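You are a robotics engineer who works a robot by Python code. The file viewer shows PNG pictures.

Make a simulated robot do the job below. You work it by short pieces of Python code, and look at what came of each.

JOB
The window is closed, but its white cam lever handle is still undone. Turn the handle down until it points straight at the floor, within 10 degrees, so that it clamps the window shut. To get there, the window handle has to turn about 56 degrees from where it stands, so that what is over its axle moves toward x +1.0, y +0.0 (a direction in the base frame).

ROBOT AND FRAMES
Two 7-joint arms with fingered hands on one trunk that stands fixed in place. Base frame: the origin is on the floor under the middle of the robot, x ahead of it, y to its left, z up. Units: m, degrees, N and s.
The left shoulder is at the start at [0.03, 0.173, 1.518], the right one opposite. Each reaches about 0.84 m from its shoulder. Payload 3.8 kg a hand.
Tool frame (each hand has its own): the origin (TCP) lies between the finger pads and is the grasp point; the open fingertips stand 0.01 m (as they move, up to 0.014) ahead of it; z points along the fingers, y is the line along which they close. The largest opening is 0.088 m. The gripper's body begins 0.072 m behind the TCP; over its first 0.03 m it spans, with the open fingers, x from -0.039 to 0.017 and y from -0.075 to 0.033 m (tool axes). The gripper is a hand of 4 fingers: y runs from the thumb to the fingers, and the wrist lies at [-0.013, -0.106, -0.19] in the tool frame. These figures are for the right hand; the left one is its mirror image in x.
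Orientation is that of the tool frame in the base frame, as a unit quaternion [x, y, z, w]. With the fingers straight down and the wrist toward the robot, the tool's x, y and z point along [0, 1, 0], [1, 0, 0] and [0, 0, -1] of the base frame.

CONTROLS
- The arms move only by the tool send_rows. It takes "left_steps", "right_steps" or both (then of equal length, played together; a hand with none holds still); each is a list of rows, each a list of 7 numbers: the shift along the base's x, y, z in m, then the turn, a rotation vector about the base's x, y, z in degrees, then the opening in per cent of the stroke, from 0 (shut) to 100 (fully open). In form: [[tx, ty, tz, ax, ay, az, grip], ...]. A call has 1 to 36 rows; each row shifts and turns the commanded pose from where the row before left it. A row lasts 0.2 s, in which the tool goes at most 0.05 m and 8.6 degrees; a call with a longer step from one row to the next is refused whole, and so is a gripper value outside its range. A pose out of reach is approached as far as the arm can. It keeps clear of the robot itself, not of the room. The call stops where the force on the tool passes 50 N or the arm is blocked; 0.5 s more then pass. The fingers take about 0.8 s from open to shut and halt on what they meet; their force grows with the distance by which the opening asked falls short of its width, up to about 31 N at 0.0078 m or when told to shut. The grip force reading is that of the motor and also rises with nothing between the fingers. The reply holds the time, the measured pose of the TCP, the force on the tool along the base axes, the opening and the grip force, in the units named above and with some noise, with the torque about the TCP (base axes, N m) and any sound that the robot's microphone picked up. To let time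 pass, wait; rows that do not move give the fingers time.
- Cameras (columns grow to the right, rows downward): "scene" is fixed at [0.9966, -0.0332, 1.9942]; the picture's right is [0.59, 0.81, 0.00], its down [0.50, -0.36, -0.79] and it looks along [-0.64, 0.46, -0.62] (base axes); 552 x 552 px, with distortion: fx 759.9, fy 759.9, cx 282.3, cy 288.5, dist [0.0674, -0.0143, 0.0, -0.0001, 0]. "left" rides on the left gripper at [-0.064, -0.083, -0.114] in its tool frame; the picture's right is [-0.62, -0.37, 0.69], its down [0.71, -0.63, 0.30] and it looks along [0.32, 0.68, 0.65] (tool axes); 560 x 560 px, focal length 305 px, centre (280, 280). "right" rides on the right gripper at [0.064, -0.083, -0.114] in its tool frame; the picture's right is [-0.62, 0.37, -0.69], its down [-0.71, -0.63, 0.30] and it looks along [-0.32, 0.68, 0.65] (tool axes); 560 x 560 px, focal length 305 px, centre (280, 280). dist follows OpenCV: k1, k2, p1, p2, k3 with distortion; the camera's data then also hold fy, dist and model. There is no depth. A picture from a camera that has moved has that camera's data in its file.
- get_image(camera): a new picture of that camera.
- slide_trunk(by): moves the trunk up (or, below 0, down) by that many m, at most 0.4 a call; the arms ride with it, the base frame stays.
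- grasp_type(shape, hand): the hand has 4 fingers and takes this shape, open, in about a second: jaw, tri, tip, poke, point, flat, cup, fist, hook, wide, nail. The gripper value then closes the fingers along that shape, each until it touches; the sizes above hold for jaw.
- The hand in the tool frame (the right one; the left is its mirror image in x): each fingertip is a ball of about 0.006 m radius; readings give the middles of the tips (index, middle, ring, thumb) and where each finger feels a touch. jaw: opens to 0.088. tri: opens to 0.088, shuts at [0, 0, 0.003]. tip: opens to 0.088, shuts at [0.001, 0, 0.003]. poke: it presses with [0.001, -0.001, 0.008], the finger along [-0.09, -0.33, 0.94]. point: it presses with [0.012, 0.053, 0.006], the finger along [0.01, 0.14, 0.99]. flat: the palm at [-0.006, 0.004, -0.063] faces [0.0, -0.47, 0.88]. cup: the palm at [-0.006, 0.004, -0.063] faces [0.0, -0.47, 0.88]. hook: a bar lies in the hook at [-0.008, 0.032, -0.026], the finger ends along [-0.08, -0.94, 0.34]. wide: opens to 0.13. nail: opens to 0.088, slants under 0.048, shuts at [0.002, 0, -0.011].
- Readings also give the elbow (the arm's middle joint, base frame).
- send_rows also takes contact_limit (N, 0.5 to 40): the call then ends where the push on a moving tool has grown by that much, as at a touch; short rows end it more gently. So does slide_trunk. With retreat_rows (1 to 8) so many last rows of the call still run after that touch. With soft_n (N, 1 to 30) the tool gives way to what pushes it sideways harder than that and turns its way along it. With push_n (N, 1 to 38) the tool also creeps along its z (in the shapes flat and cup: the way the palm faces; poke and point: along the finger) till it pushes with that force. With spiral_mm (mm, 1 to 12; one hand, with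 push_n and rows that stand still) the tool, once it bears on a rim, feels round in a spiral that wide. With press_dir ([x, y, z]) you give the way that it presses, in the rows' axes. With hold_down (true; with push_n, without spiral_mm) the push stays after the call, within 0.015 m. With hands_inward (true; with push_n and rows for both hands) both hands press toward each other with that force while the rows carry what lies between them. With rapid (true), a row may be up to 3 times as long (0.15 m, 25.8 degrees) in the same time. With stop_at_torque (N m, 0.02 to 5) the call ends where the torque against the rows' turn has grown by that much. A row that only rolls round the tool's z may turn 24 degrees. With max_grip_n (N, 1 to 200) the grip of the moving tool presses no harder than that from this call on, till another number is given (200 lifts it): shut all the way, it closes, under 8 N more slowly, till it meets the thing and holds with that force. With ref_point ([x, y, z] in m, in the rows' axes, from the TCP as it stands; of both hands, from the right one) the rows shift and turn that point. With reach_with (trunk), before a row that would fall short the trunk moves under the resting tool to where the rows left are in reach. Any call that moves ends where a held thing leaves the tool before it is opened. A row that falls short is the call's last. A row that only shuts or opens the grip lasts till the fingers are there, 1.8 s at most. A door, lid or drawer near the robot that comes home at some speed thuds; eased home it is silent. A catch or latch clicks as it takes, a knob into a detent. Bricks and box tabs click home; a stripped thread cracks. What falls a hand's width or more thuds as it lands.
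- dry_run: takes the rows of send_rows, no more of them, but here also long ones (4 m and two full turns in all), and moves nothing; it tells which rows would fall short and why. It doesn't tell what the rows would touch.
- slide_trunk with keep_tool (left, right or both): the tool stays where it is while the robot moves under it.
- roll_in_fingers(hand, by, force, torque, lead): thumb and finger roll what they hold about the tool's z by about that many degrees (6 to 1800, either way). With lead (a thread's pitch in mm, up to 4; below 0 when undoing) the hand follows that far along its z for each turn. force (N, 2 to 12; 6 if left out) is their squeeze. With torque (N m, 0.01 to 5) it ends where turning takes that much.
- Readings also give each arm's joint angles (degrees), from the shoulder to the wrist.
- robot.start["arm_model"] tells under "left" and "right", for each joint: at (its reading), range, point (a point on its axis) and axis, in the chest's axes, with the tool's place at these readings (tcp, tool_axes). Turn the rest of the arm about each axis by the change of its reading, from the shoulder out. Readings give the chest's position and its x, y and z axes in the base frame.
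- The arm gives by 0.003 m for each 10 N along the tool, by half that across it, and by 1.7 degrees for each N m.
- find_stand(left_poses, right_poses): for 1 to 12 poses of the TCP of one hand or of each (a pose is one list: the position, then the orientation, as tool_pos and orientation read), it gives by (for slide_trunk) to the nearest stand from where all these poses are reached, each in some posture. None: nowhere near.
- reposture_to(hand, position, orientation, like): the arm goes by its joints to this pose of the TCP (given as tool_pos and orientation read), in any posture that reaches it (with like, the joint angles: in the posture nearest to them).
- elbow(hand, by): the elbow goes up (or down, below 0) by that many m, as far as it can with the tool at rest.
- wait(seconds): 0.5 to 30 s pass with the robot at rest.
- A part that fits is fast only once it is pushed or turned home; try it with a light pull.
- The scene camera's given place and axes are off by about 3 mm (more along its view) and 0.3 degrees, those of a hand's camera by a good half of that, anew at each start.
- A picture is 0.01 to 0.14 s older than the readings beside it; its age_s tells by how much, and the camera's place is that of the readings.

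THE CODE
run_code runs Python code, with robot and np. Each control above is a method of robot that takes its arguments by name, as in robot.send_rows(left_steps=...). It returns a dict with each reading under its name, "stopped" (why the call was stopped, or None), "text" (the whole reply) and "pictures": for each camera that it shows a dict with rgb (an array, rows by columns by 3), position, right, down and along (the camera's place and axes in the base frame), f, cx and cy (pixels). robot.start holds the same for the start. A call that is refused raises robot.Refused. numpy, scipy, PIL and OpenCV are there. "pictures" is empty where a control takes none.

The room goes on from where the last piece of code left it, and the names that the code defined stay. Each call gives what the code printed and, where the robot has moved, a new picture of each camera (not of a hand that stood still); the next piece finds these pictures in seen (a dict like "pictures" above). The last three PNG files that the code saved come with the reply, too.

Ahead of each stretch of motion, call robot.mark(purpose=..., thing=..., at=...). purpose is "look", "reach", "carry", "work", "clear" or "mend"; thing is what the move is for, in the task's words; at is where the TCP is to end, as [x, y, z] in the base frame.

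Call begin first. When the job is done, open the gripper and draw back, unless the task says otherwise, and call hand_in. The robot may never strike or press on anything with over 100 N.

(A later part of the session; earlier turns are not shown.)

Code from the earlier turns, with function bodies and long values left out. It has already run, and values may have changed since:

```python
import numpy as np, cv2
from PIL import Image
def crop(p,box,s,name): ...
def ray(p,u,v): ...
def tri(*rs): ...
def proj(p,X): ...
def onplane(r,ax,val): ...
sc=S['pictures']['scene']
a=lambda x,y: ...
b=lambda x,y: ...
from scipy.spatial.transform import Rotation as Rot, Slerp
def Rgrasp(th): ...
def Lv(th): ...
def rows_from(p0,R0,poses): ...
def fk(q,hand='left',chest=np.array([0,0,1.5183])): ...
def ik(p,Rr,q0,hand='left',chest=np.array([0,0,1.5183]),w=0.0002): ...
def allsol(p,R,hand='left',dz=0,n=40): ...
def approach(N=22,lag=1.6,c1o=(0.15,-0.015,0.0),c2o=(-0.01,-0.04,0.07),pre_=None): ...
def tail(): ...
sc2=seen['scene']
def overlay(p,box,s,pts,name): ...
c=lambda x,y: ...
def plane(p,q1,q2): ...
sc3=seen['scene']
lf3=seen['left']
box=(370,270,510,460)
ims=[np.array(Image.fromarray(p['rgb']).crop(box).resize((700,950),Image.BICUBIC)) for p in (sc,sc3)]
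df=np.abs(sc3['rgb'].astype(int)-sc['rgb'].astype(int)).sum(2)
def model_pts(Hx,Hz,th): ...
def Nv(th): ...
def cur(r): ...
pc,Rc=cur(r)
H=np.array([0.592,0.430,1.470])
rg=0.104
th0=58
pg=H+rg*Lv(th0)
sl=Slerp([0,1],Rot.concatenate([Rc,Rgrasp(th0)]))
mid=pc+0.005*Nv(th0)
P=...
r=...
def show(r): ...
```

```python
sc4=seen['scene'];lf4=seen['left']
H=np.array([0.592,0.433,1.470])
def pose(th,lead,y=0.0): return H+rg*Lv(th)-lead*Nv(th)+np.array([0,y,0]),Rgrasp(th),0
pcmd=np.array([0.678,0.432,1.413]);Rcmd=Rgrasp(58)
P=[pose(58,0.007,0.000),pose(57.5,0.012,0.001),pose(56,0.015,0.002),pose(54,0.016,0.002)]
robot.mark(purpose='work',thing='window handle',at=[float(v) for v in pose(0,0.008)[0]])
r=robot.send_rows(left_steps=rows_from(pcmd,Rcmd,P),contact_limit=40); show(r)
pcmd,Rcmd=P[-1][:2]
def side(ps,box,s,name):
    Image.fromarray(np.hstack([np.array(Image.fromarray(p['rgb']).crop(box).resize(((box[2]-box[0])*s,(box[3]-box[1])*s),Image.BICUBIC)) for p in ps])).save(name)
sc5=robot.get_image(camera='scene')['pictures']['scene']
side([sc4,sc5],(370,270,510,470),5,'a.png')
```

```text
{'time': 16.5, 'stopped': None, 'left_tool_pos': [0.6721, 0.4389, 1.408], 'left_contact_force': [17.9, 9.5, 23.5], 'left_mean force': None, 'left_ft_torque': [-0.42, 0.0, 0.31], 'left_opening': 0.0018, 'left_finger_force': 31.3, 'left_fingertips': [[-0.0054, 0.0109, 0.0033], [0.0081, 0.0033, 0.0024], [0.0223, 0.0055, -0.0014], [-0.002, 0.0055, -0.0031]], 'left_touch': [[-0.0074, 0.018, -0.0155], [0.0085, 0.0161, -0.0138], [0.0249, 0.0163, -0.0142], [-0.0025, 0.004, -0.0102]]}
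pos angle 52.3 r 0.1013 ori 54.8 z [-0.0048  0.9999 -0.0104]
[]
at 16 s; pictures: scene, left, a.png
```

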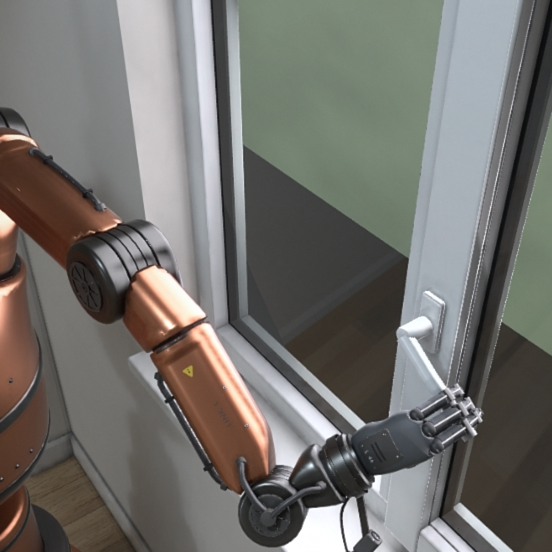

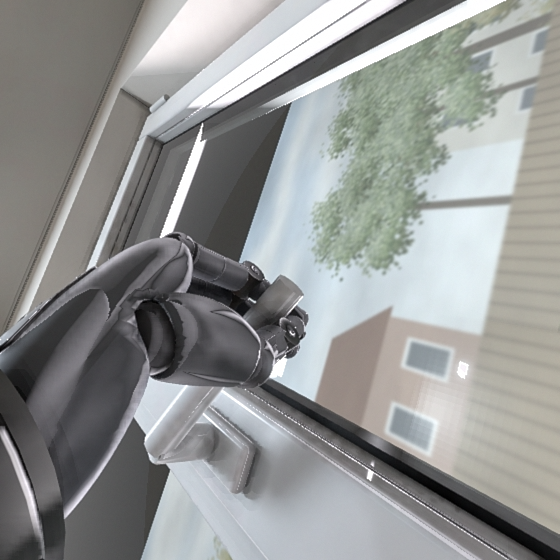

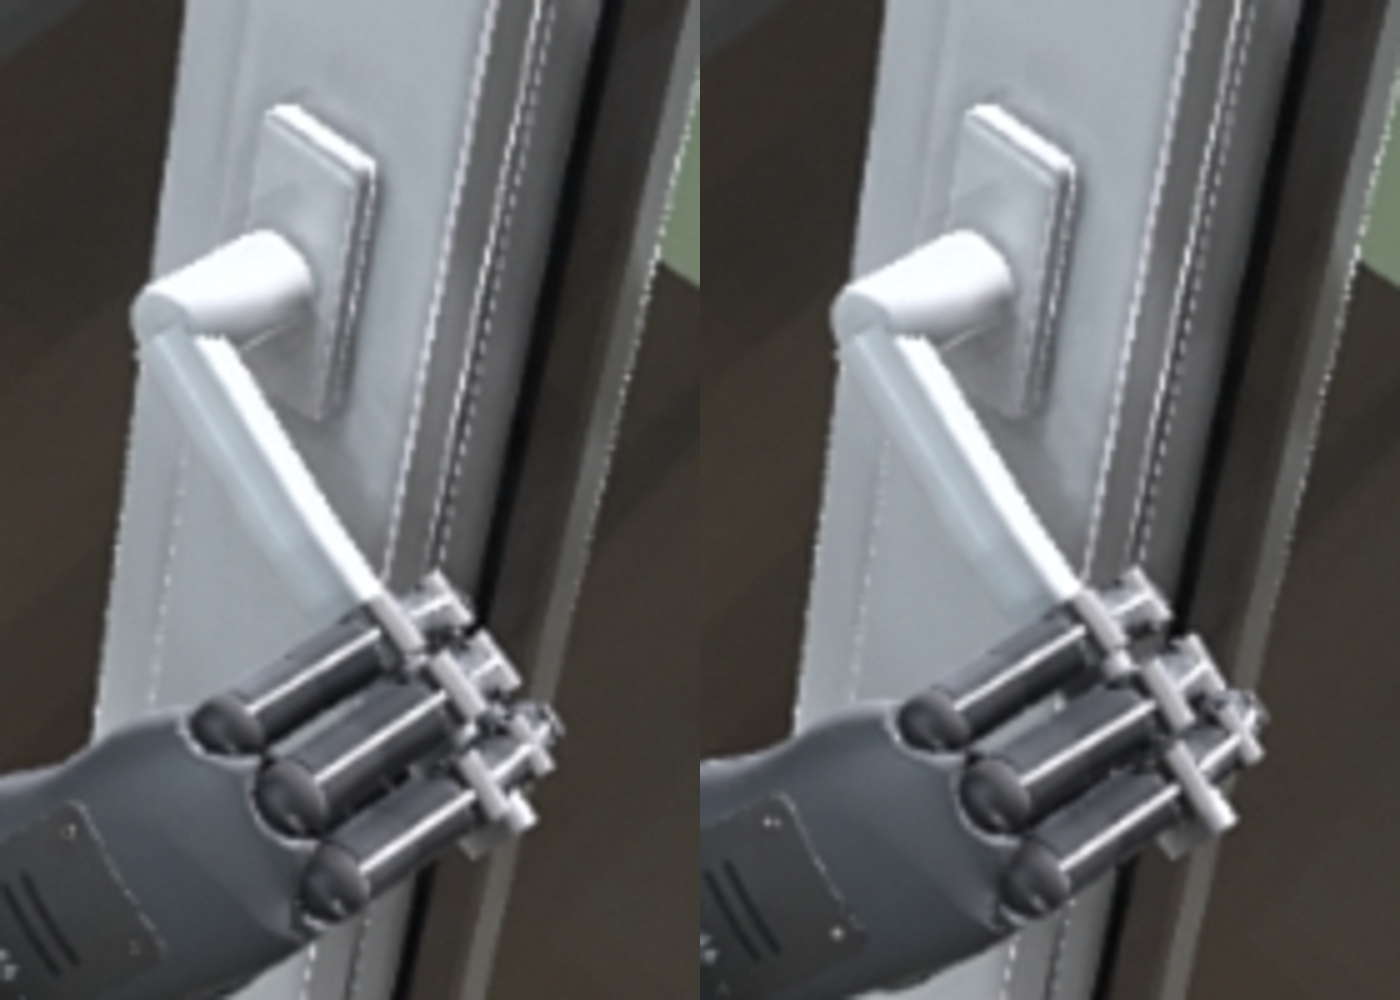

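```python
def sash(p,ref=sc):
    g=lambda im:cv2.cvtColor(im,cv2.COLOR_RGB2GRAY).astype(np.float32)
    box=(396,282,452,340)
    A=g(ref['rgb']);B=g(p['rgb'])
    T=cv2.resize(A[box[1]:box[3],box[0]:box[2]],None,fx=8,fy=8,interpolation=cv2.INTER_CUBIC)
    I=cv2.resize(B[box[1]-12:box[3]+12,box[0]-12:box[2]+12],None,fx=8,fy=8,interpolation=cv2.INTER_CUBIC)
    m=cv2.matchTemplate(I,T,cv2.TM_CCOEFF_NORMED); _,v,_,l=cv2.minMaxLoc(m)
    d=np.array(l)/8-12
    J=(proj(ref,[0.592,0.452,1.48])-proj(ref,[0.592,0.451,1.48]))[0]
    return round(float(d@J/(J@J)),2),d,round(v,3)
for p in (sc2,sc3,sc4,sc5): print(sash(p))
r=robot.send_rows(left_steps=[[0,0.004,0,0,0,0,0],[0,0.004,0,0,0,0,0]],contact_limit=30); show(r)
pcmd=pcmd+np.array([0,0.008,0])
sc6=robot.get_image(camera='scene')['pictures']['scene']; print(sash(sc6))
side([sc5,sc6],(370,270,510,470),5,'a.png')
```

```text
(0.0, array([0., 0.]), 0.999)
(0.0, array([0., 0.]), 0.998)
(-1.08, array([-0.625,  0.625]), 0.985)
(-1.08, array([-0.625,  0.625]), 0.984)
{'time': 17.2, 'stopped': None, 'left_tool_pos': [0.6722, 0.4426, 1.4084], 'left_contact_force': [14.9, 3.4, 20.9], 'left_mean force': None, 'left_ft_torque': [-0.41, -0.07, 0.25], 'left_opening': 0.0017, 'left_finger_force': 30.9, 'left_fingertips': [[-0.0054, 0.0109, 0.0033], [0.0084, 0.0023, 0.0013], [0.0223, 0.0055, -0.0014], [-0.0017, 0.0077, -0.0044]], 'left_touch': [[-0.0088, 0.0188, -0.0181], [0.0077, 0.0172, -0.0156], [0.025, 0.0156, -0.0175], [-0.0018, 0.0056, -0.0085]]}
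pos angle 52.5 r 0.1011 ori 54.9 z [-0.0025  0.9999 -0.0126]
[]
(-1.08, array([-0.625,  0.625]), 0.984)
at 17 s; pictures: scene, a.png
```

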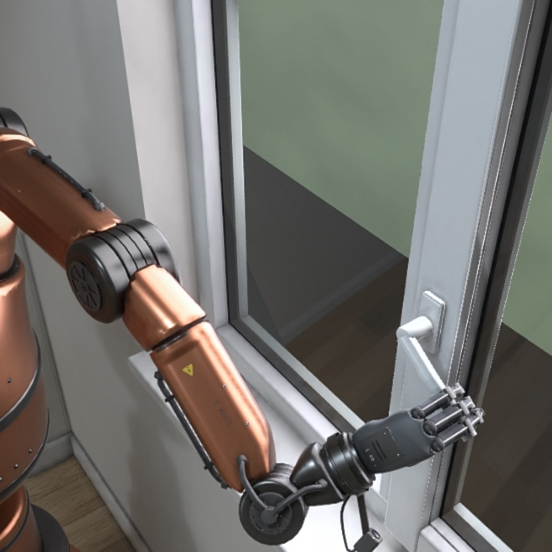

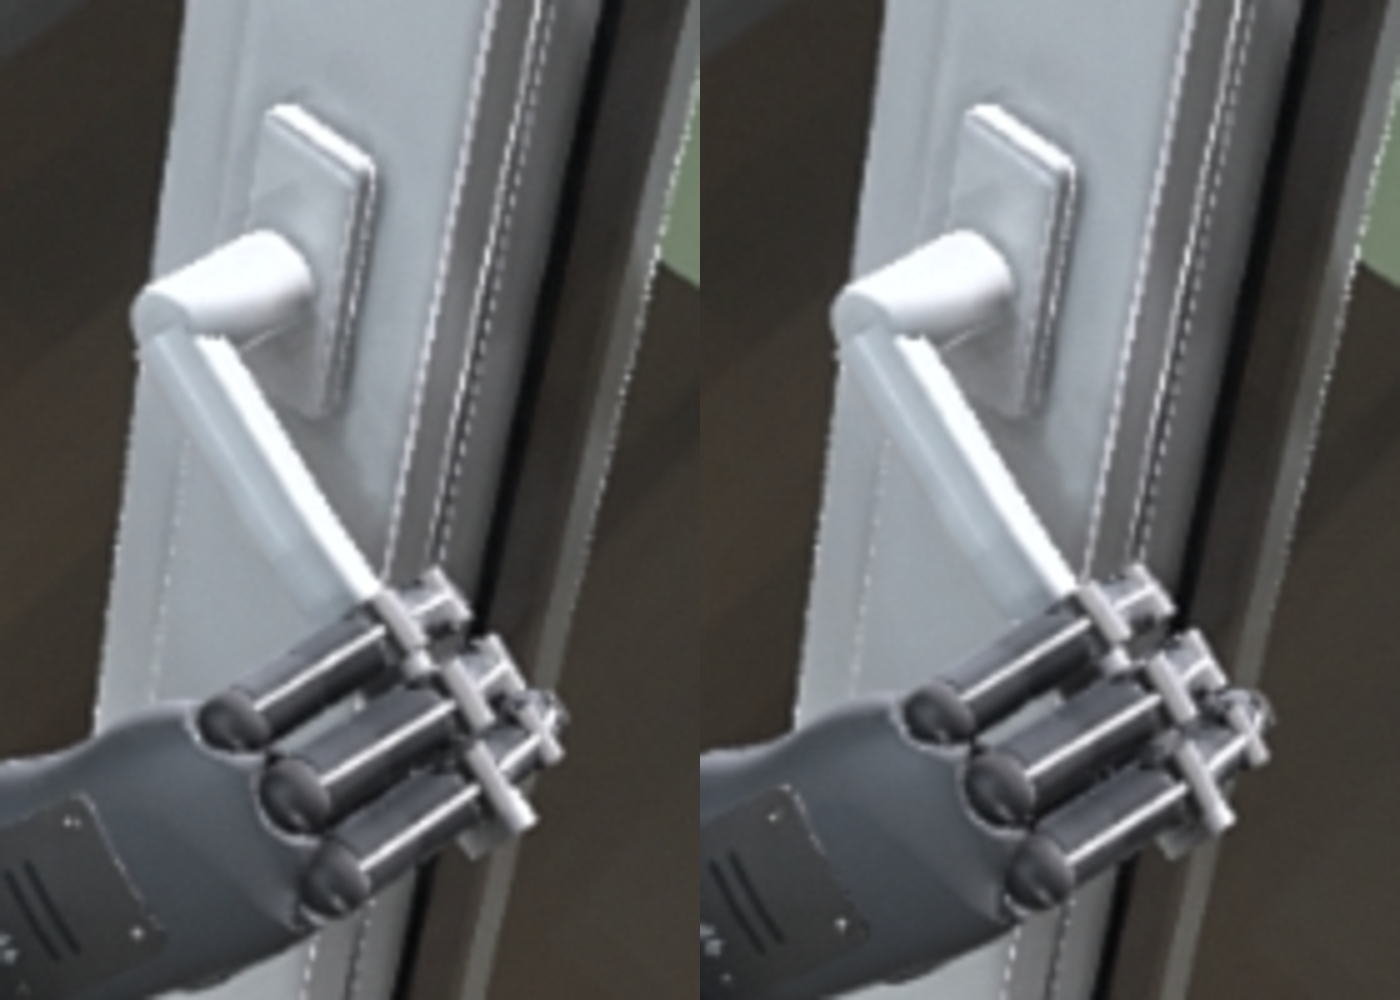

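```python
from scipy.ndimage import map_coordinates
def lever_angle(p,dy=0.0,rs=np.arange(0.022,0.05,0.002),guess=58,span=25):
    g=cv2.cvtColor(p['rgb'],cv2.COLOR_RGB2GRAY).astype(float)
    out=[]
    for rr in rs:
        ts=np.arange(guess-span*0.4,guess+span*1.6,0.1)
        pts=np.array([np.array([0.592,0.417+dy,1.470])+rr*Lv(t) for t in ts]); uv=proj(p,pts)
        v=map_coordinates(g,[uv[:,1],uv[:,0]],order=3)
        dv=np.gradient(v); i=np.argmin(dv); w=slice(max(0,i-25),i+26); ww=np.clip(-dv[w],0,None)**2
        out.append((ts[w]*ww).sum()/ww.sum())
    return np.array(out)
base=lever_angle(sc)
for n,p in [('pre',sc2),('after try 1',sc3),('regrip',sc4),('30N',sc5),('pushed',sc6)]:
    dy=sash(p)[0]/1000; d=lever_angle(p,dy)-base; print(n,np.median(d).round(2),d.round(1))
```

```text
pre 0.0 [-0.1  0.1 -0.   0.1 -0.1 -0.1 -0.1 -0.   0.   0.   0.1  0.  -0.   0.
  0. ]
after try 1 -0.98 [ 0.1 -3.1  0.2 -1.   1.1  0.2 -1.  -0.9 -1.5 -1.  -1.2 -0.7 -2.1 -1.2
 -1.4]
regrip -1.66 [-1.2 -1.4 -2.  -0.7 -0.4 -0.4 -1.8 -2.  -1.7 -1.9 -0.5 -1.6 -1.7 -2.1
 -1.7]
30N -1.57 [-0.9 -1.5 -2.3 -0.7 -0.3 -0.4 -1.9 -2.  -1.6 -1.9 -0.5 -1.5 -1.7 -2.1
 -1.6]
pushed -1.61 [-1.4 -1.6 -2.  -0.7 -0.3 -0.5 -1.8 -2.  -1.6 -1.9 -0.6 -1.5 -1.7 -2.1
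 -1.6]
at 17 s; pictures: none, as the robot has not moved
```

```python
def pose(th,lead,y): return np.array([0.592,y,1.470])+rg*Lv(th)-lead*Nv(th),Rgrasp(th),0
P=[pose(54,0.019,0.442),pose(53.5,0.021,0.441),pose(52.5,0.022,0.440),pose(51,0.022,0.440),pose(49.5,0.022,0.440),pose(48,0.022,0.440)]
r=robot.send_rows(left_steps=rows_from(pcmd,Rcmd,P),contact_limit=19); show(r); print(r['text'].split('\n')[-1])
if r['stopped'] is None: pcmd,Rcmd=P[-1][:2]
sc7=robot.get_image(camera='scene')['pictures']['scene']; print(sash(sc7))
print(np.median(lever_angle(sc7,sash(sc7)[0]/1000)-base))
side([sc6,sc7],(370,270,510,470),5,'a.png')
```

```text
{'time': 18.8, 'stopped': None, 'left_tool_pos': [0.6613, 0.4409, 1.3967], 'left_contact_force': [20.3, 6.8, 22.6], 'left_mean force': None, 'left_ft_torque': [-0.53, 0.12, 0.39], 'left_opening': 0.0016, 'left_finger_force': 30.8, 'left_fingertips': [[-0.0054, 0.0109, 0.0033], [0.0084, 0.0023, 0.0013], [0.0223, 0.0066, 0.0001], [-0.0028, 0.0079, -0.0037]], 'left_touch': [[-0.0082, 0.019, -0.0176], [0.0078, 0.0181, -0.0154], [0.0259, 0.0183, -0.0179], [-0.002, 0.0067, -0.0078]]}
pos angle 43.4 r 0.1009 ori 48.8 z [-0.0099  0.9998 -0.0144]
[]
chest axes: [[1.0, -0.0001, -0.0019], [0.0001, 1.0, -0.0001], [0.0019, 0.0001, 1.0]]
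(-1.3, array([-0.75,  0.75]), 0.974)
-9.865299014851246
at 19 s; pictures: scene, left, a.png
```

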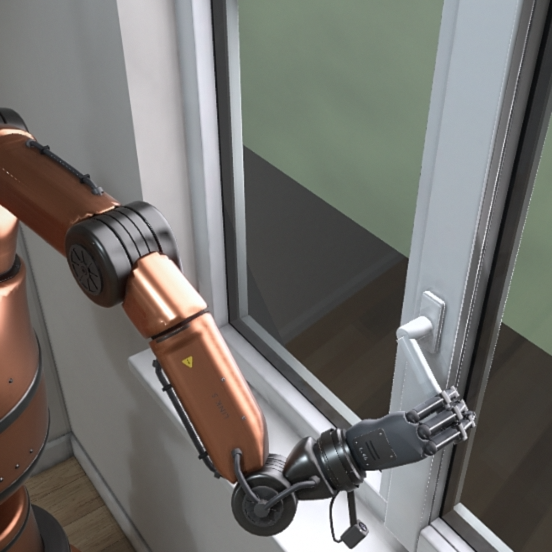

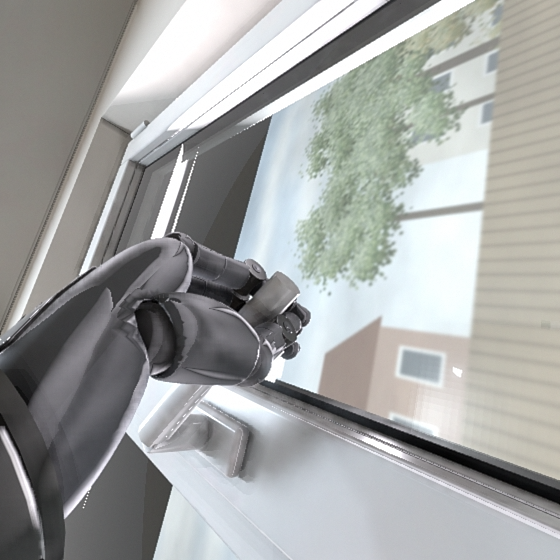

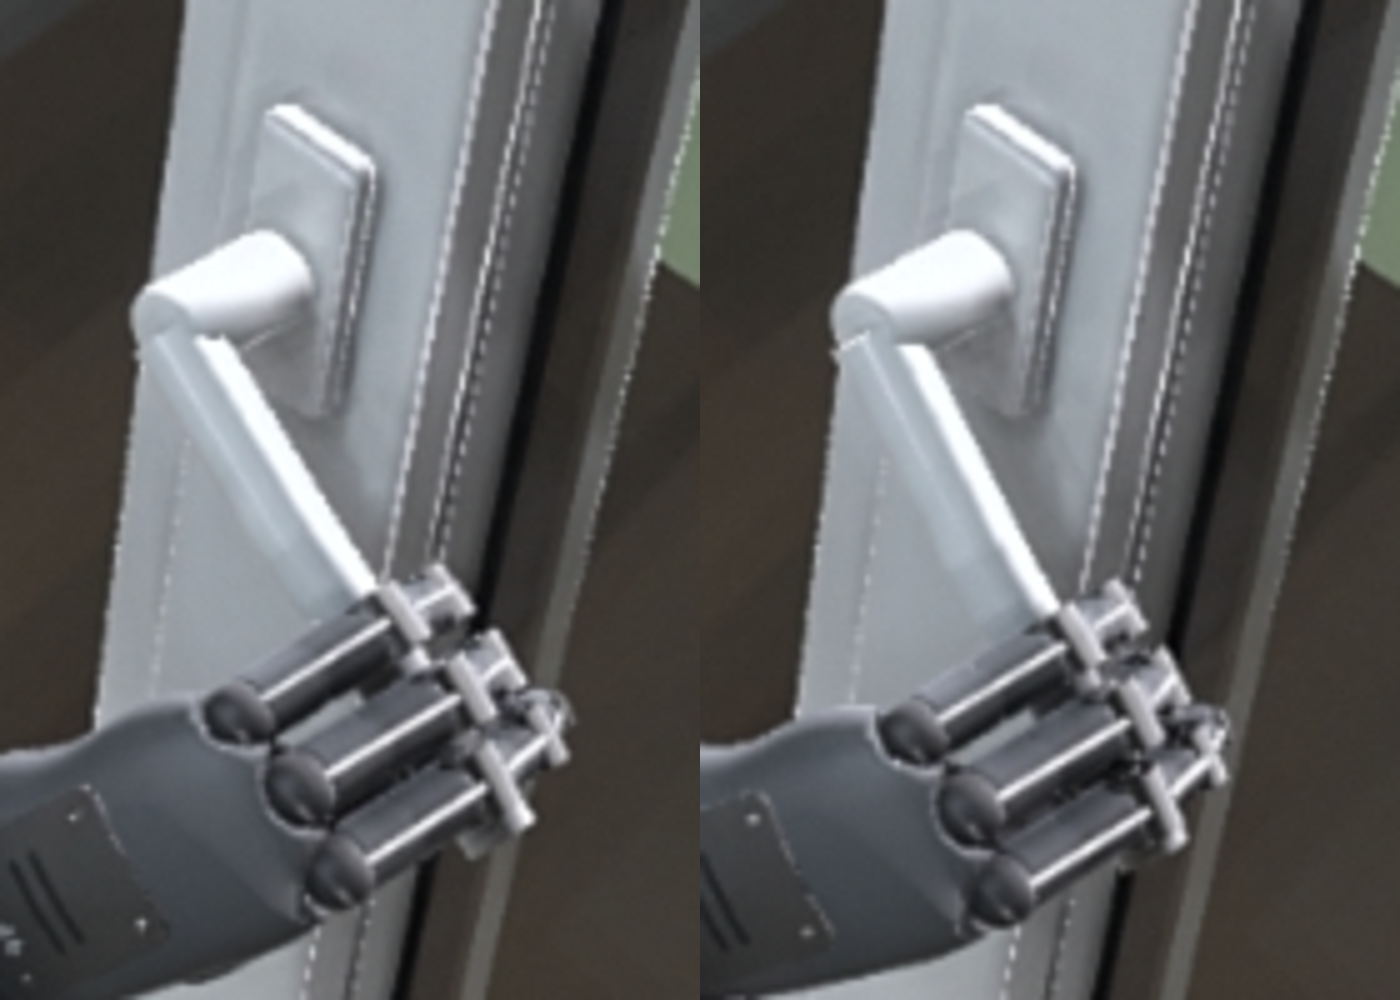

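```python
ths=[46,43,39,35,31,27,23,19,15,12,9,6.5,4.5,3]
P=[pose(t,0.022,max(0.438,0.440-0.0005*(i+1))) for i,t in enumerate(ths)]
rows=rows_from(pcmd,Rcmd,P)
d=robot.dry_run(left_steps=rows); print(d['text'])
assert 'every row is in reach' in d['text']
r=robot.send_rows(left_steps=rows,contact_limit=17); show(r); print(r['text'])
if r['stopped'] is None: pcmd,Rcmd=P[-1][:2]
sc8=robot.get_image(camera='scene')['pictures']['scene']; print(sash(sc8))
overlay(sc8,(340,270,490,480),5,model_pts(0.592,1.470,0),'a.png')
```

```text
every row is in reach
left fingertips at the last pose, as now bent (base frame): [[0.587, 0.442, 1.36], [0.577, 0.441, 1.373], [0.581, 0.439, 1.389], [0.584, 0.435, 1.364]]
{'time': 22.6, 'stopped': "stopped in row 13 (left hand): the force on the tool changed by as much as was asked; the commanded pose now lies on the row's line, as far along as the tool got", 'left_tool_pos': [0.5966, 0.4417, 1.3696], 'left_contact_force': [7.6, 5.0, 0.1], 'left_mean force': None, 'left_ft_torque': [0.03, 0.15, 0.19], 'left_opening': 0.0011, 'left_finger_force': 30.9, 'left_fingertips': [[-0.007, 0.0091, 0.0027], [0.0075, 0.0012, 0.0017], [0.0228, 0.0062, -0.0005], [-0.0017, 0.0074, -0.0028]], 'left_touch': [[-0.0081, 0.0169, -0.0193], [0.0079, 0.0163, -0.0169], [0.0255, 0.0164, -0.019], [-0.0016, 0.0013, -0.0186]]}
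pos angle 2.6 r 0.1005 ori 9.3 z [-0.0219  0.9997 -0.0148]
[]
time: 22.6
left_tool_pos: [0.5966, 0.4417, 1.3696]
left_orientation: [0.455, 0.548, 0.53, -0.46]
left_contact_force: [7.6, 5.0, 0.1]
left_ft_torque: [0.03, 0.15, 0.19]
left_opening: 0.0011
left_finger_force: 30.9
left_shape: jaw
left_fingertips: [[-0.007, 0.0091, 0.0027], [0.0075, 0.0012, 0.0017], [0.0228, 0.0062, -0.0005], [-0.0017, 0.0074, -0.0028]]
left_touch: [[-0.0081, 0.0169, -0.0193], [0.0079, 0.0163, -0.0169], [0.0255, 0.0164, -0.019], [-0.0016, 0.0013, -0.0186]]
left_joint angles: [1.0, 62.9, -19.9, 89.2, -134.4, 78.2, 78.3]
left_elbow: [0.3344, 0.2306, 1.6222]
right_tool_pos: [0.5243, 0.0255, 1.6312]
right_orientation: [0.707, 0.707, -0.001, 0.0]
right_contact_force: [0.7, -0.2, -0.3]
right_ft_torque: [0.02, -0.02, 0.02]
right_opening: 0.0874
right_finger_force: 0.0
right_shape: jaw
right_fingertips: [[0.0051, 0.0489, 0.0024], [-0.0091, 0.0506, 0.0032], [-0.0229, 0.0492, 0.0], [0.0002, -0.0504, 0.0013]]
right_joint angles: [-42.2, 27.4, -9.5, 78.6, -37.0, 56.7, 43.8]
right_elbow: [0.169, -0.155, 1.8108]
left joints allow a turn about the tool's z of: [120.0, -80.0]
trunk travel left (down, up): [-0.525, 0.065]
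chest position: [0.0025, 0.0029, 1.5184]
chest axes: [[1.0, 0.0005, -0.0024], [-0.0005, 1.0, -0.0013], [0.0024, 0.0013, 1.0]]
stopped in row 13 (left hand): the force on the tool changed by as much as was asked; the commanded pose now lies on the row's line, as far along as the tool got
(-1.15, array([-0.75,  0.5 ]), 0.942)
at 23 s; pictures: scene, left, a.png
```

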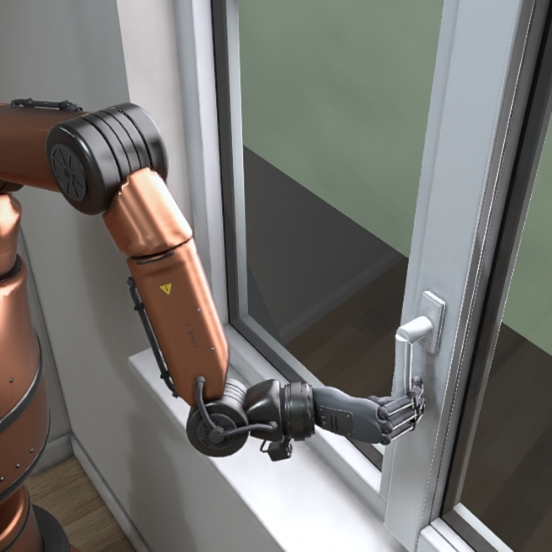

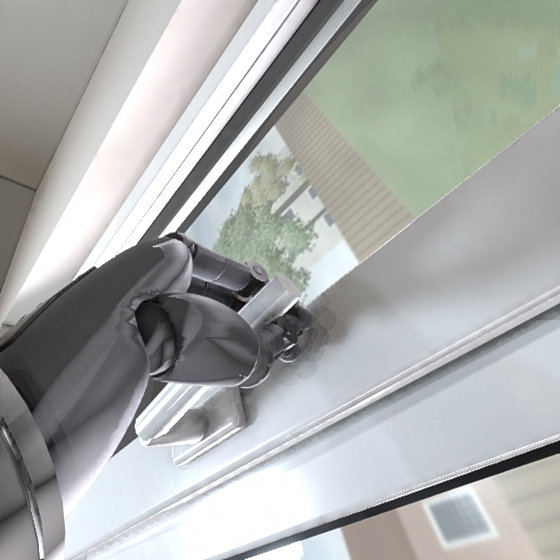

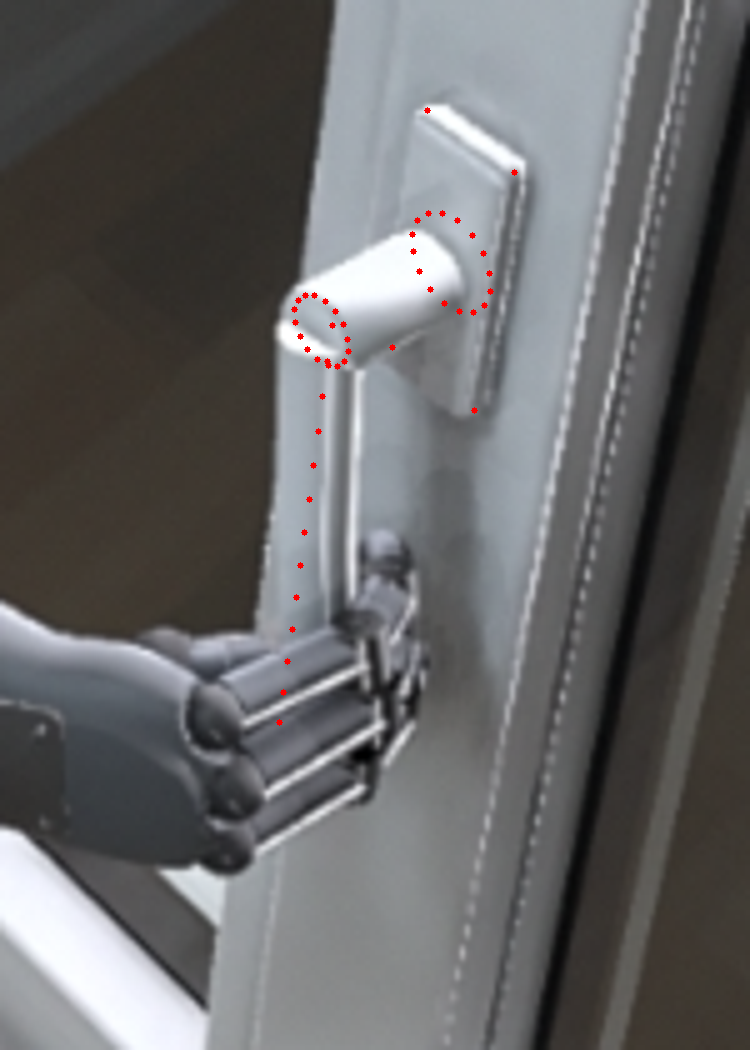

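```python
lf8=seen['left']
def multi(p,box,s,angles,name,y=0.416):
    im=np.array(Image.fromarray(p['rgb']).crop(box).resize(((box[2]-box[0])*s,(box[3]-box[1])*s),Image.BICUBIC))
    cols=[(255,0,0),(0,200,0),(0,0,255),(255,0,255)]
    for th,cl in zip(angles,cols):
        for u,v in proj(p,np.array([np.array([0.592,y,1.470])+t*Lv(th) for t in np.arange(0,0.121,0.01)])):
            cv2.circle(im,(int((u+.5-box[0])*s),int((v+.5-box[1])*s)),2,cl,-1)
    Image.fromarray(im).save(name)
multi(sc8,(370,300,450,430),8,[0,5,10,15],'a.png')
multi(lf8,(120,250,330,480),5,[0,5,10,15],'b.png')
# lever centre from the finger touches
p,R=cur(r); T=np.array(r['left_touch']); 
for t in T: 
    w=p+R.apply(t); print(w)
cm=p+R.apply([0,(T[:2,1].mean()+T[3,1])/2,-0.022]); print(cm,np.degrees(np.arctan2(cm[0]-0.592,1.47-cm[2])))
```

```text
[0.615  0.4227 1.3646]
[0.6118 0.4253 1.3803]
[0.609  0.4234 1.3977]
[0.5985 0.4231 1.3685]
[0.6059 0.4199 1.3714] 8.02816084513806
at 23 s; pictures: a.png, b.png
```

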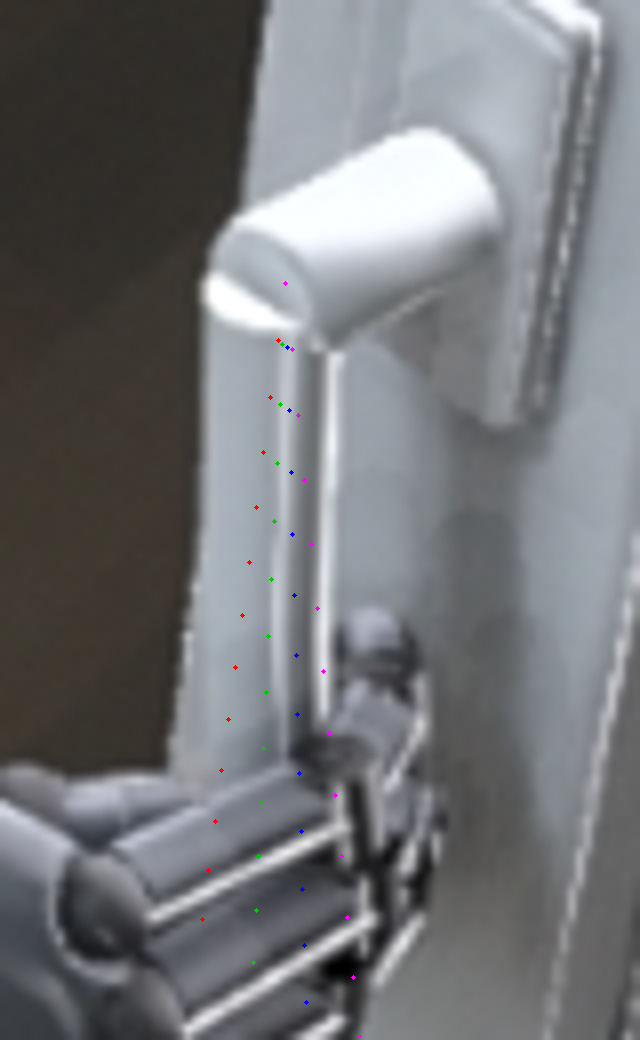

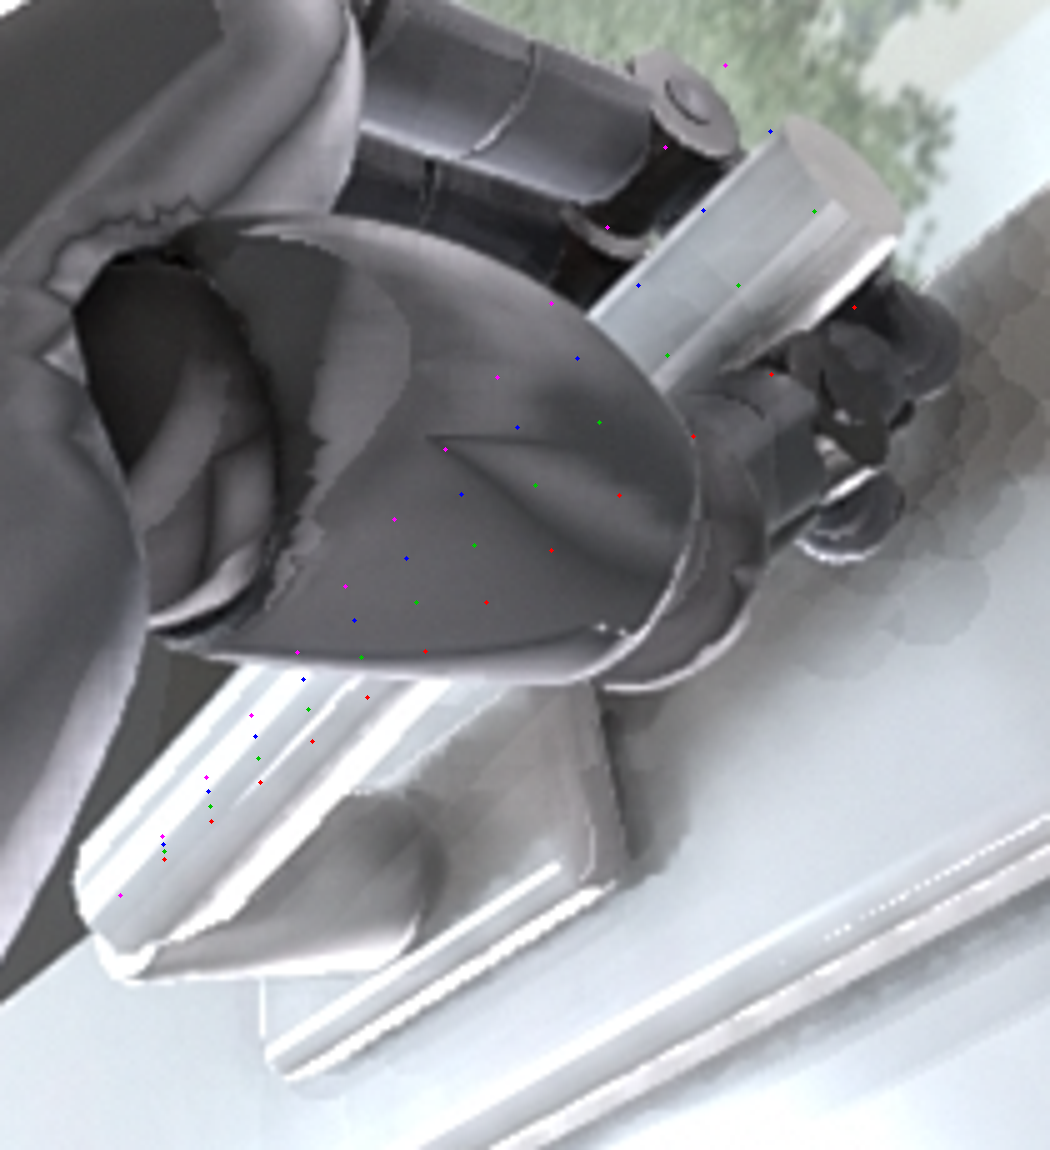

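```python
pm,Rm=cur(r)
pcmd=pm-np.array([0.0034,0.003,0]); Rcmd=Rgrasp(8.5)
P=[pose(7.5,0.017,0.4385),pose(6.5,0.020,0.438),pose(5,0.022,0.438),pose(3,0.022,0.438),pose(1.5,0.022,0.438),pose(0.5,0.022,0.438)]
rows=rows_from(pcmd,Rcmd,P); print(np.array(rows))
r=robot.send_rows(left_steps=rows,contact_limit=38); show(r); print(r['text'].split('\n')[-1])
if r['stopped'] is None: pcmd,Rcmd=P[-1][:2]
sc9=robot.get_image(camera='scene')['pictures']['scene']; print(sash(sc9))
lf9=r['pictures']['left']
multi(sc9,(370,300,450,430),8,[0,5,10,-5],'a.png')
multi(lf9,(120,250,330,480),5,[0,5,10,-5],'b.png')
p,R=cur(r); T=np.array(r['left_touch'])
cm=p+R.apply([0,T[:2,1].mean()-0.0078,-0.022]); print(cm,np.degrees(np.arctan2(cm[0]-0.592,1.47-cm[2])))
```

```text
[[-0.0045 -0.0002 -0.0049  0.      1.      0.      0.    ]
 [-0.0048 -0.0005 -0.0003  0.      1.      0.      0.    ]
 [-0.0048  0.      0.0001  0.      1.5     0.      0.    ]
 [-0.0037  0.      0.0005  0.      2.      0.      0.    ]
 [-0.0027  0.      0.0005  0.      1.5     0.      0.    ]
 [-0.0018  0.      0.0004  0.      1.      0.      0.    ]]
{'time': 24.4, 'stopped': None, 'left_tool_pos': [0.5851, 0.4431, 1.3696], 'left_contact_force': [29.8, 10.6, 4.9], 'left_mean force': None, 'left_ft_torque': [-0.14, -0.01, 0.7], 'left_opening': 0.0013, 'left_finger_force': 30.7, 'left_fingertips': [[-0.0061, 0.0111, 0.0023], [0.0089, 0.0024, 0.0025], [0.0235, 0.0064, -0.0003], [-0.0009, 0.008, -0.0039]], 'left_touch': [[-0.0081, 0.0185, -0.0194], [0.0084, 0.0175, -0.0174], [0.0243, 0.0189, -0.0195], [-0.002, 0.0024, -0.0198]]}
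pos angle -3.9 r 0.1006 ori 1.9 z [-0.0288  0.9995 -0.0115]
[]
chest axes: [[1.0, -0.0001, -0.0049], [0.0001, 1.0, -0.0015], [0.0049, 0.0015, 1.0]]
(-1.15, array([-0.75,  0.5 ]), 0.94)
Traceback (most recent call last):
  File "code22", line 9, in <module>
    lf9=r['pictures']['left']
        ~~~~~~~~~~~~~^^^^^^^^
KeyError: 'left'
at 24 s; pictures: scene, right, left
```

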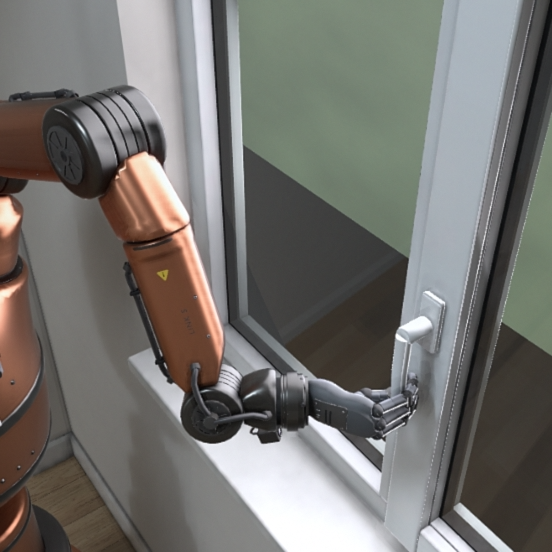

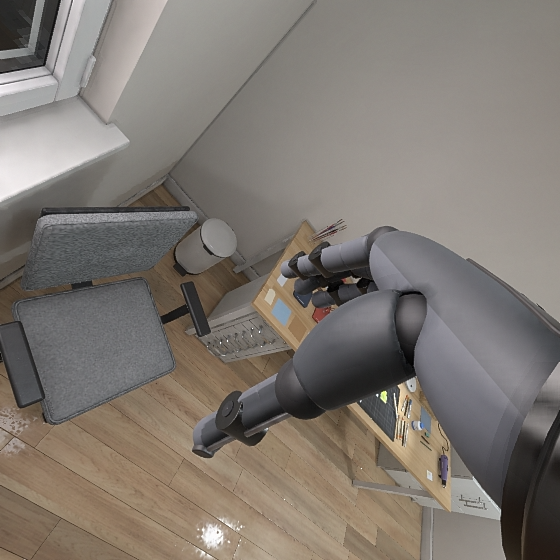

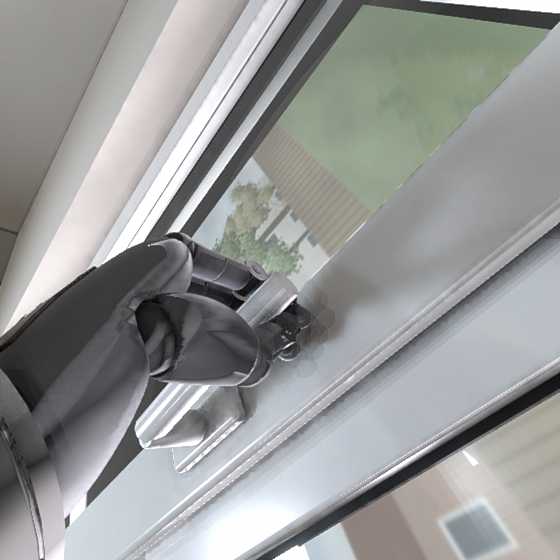

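```python
lf9=seen['left']
multi(sc9,(370,300,450,430),8,[0,5,10,-5],'a.png')
multi(lf9,(120,250,330,480),5,[0,5,10,-5],'b.png')
p,R=cur(r); T=np.array(r['left_touch'])
cm=p+R.apply([0,T[:2,1].mean()-0.0078,-0.022]); print(cm,np.degrees(np.arctan2(cm[0]-0.592,1.47-cm[2])))
```

```text
[0.5959 0.4214 1.3702] 2.25143575680181
at 24 s; pictures: a.png, b.png
```

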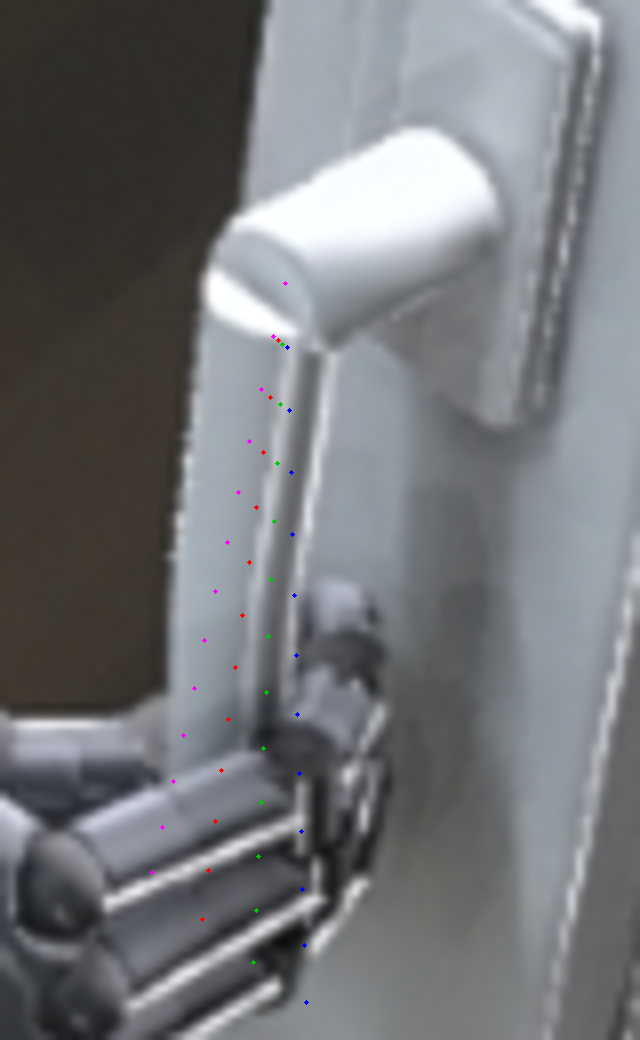

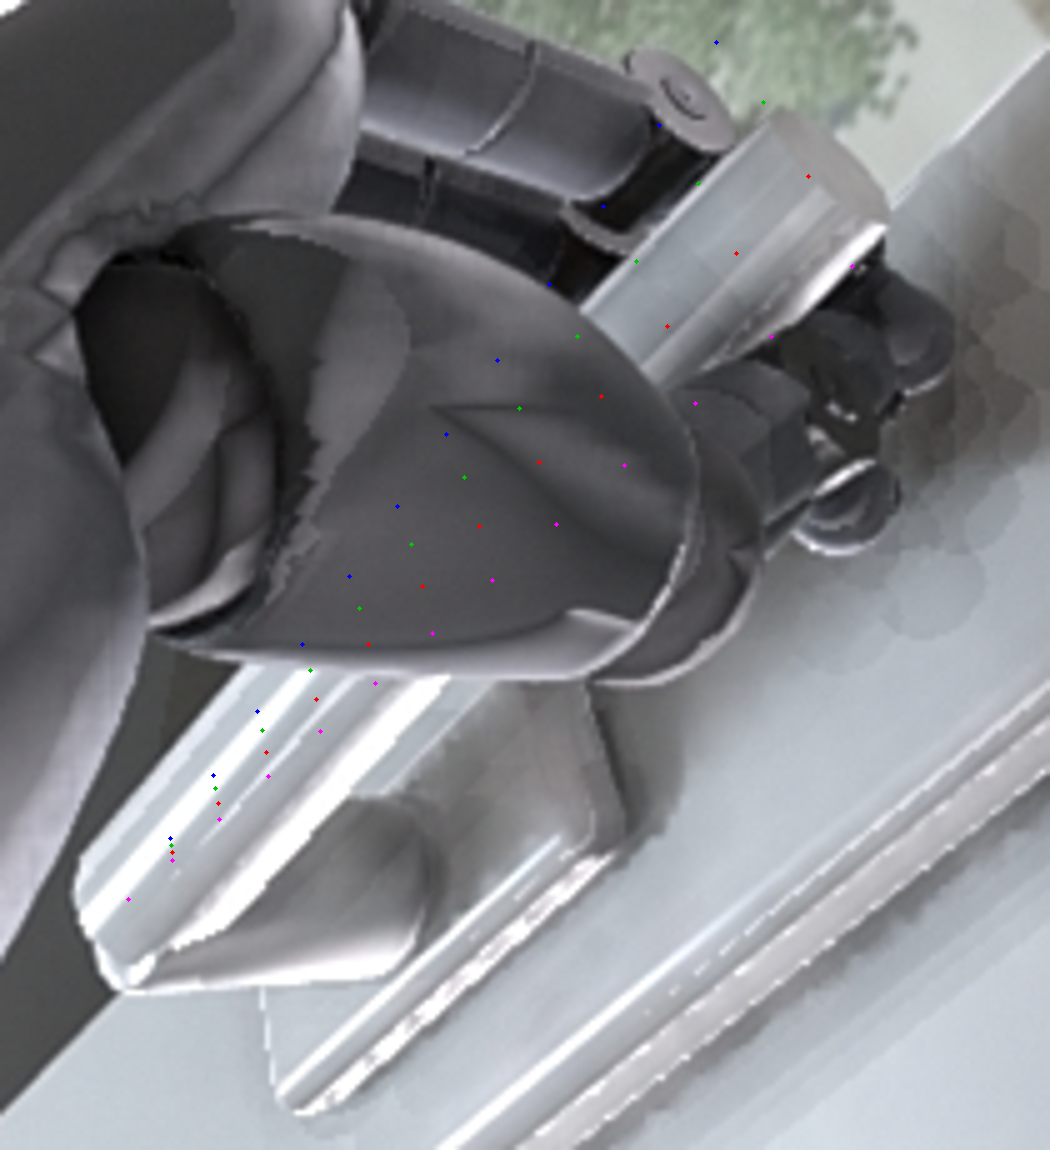

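```python
rows=[[0.011,-0.001,0,0,0,0,0],[0.008,-0.002,0,0,0,0,20],[0.002,-0.003,0,0,0,0,50],[0,-0.003,0,0,0,0,75],[0,-0.005,0,0,0,0,90],
      [0,-0.012,0,0,0,0,100],[0,-0.022,0,0,0,0,100],[-0.003,-0.028,0,0,0,0,100],[-0.005,-0.024,0,0,0,0,100],[-0.004,-0.012,0,0,0,0,100]]
d=robot.dry_run(left_steps=rows); print(d['text'])
assert 'every row is in reach' in d['text']
end=pcmd+np.array(rows)[:,:3].sum(0)
robot.mark(purpose='clear',thing='window handle',at=[float(v) for v in end])
r=robot.send_rows(left_steps=rows); print(r['text'])
```

```text
every row is in reach
left fingertips at the last pose, as now bent (base frame): [[0.591, 0.331, 1.362], [0.582, 0.33, 1.376], [0.586, 0.328, 1.391], [0.588, 0.324, 1.367]]
time: 26.9
left_tool_pos: [0.5815, 0.3273, 1.3688]
left_orientation: [0.49, 0.513, 0.501, -0.495]
left_contact_force: [-0.7, -0.4, -0.1]
left_ft_torque: [0.0, -0.01, -0.02]
left_opening: 0.0863
left_finger_force: 0.1
left_shape: jaw
left_fingertips: [[-0.0055, 0.0507, 0.0023], [0.009, 0.05, 0.0026], [0.0232, 0.0495, 0.0001], [-0.0003, -0.0497, 0.0009]]
left_joint angles: [-9.9, 63.5, -15.4, 95.6, -123.2, 83.3, 69.2]
left_elbow: [0.3299, 0.1704, 1.6383]
right_tool_pos: [0.5214, 0.024, 1.6331]
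right_orientation: [0.707, 0.707, 0.0, 0.0]
right_contact_force: [0.6, -0.3, -0.5]
right_ft_torque: [-0.02, -0.01, 0.01]
right_opening: 0.0874
right_finger_force: 0.0
right_shape: jaw
right_fingertips: [[0.0051, 0.0489, 0.0024], [-0.0091, 0.0506, 0.0032], [-0.0229, 0.0492, 0.0], [0.0002, -0.0504, 0.0013]]
right_joint angles: [-42.1, 27.5, -9.5, 78.6, -37.0, 56.7, 43.8]
right_elbow: [0.169, -0.155, 1.8108]
left joints allow a turn about the tool's z of: [120.0, -100.0]
trunk travel left (down, up): [-0.525, 0.065]
chest position: [-0.0002, 0.0006, 1.5176]
chest axes: [[1.0, 0.0, -0.0003], [0.0, 1.0, 0.0], [0.0003, 0.0, 1.0]]
at 27 s; pictures: scene, right, left
```

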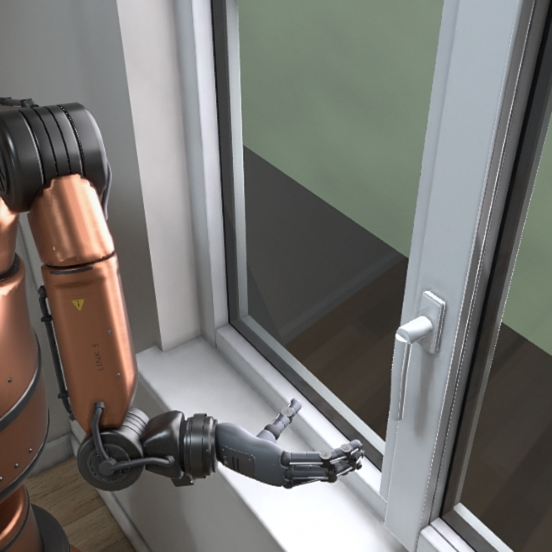

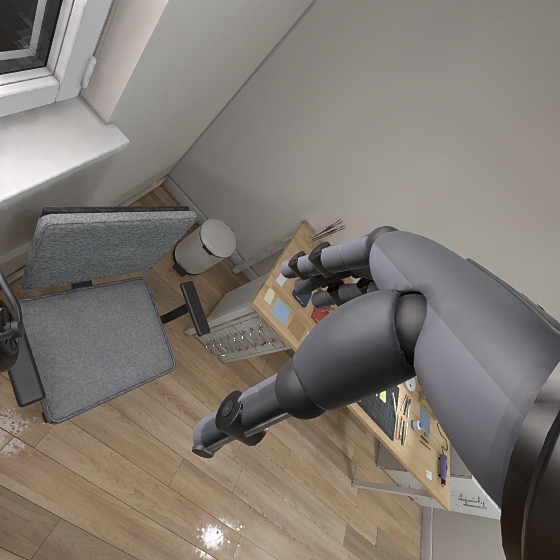

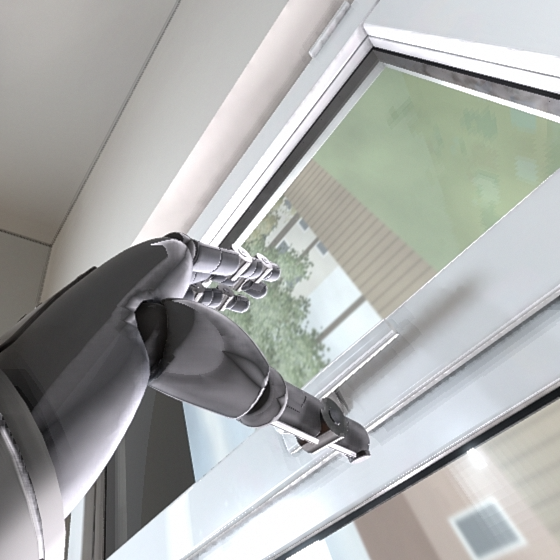

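```python
multi(seen['scene'],(370,300,450,440),8,[0,5,10,-5],'a.png')
multi(seen['left'],(270,290,430,470),6,[0,5,10,-5],'b.png')
print(sash(seen['scene']))
```

```text
(-1.15, array([-0.75,  0.5 ]), 0.94)
at 27 s; pictures: a.png, b.png
```

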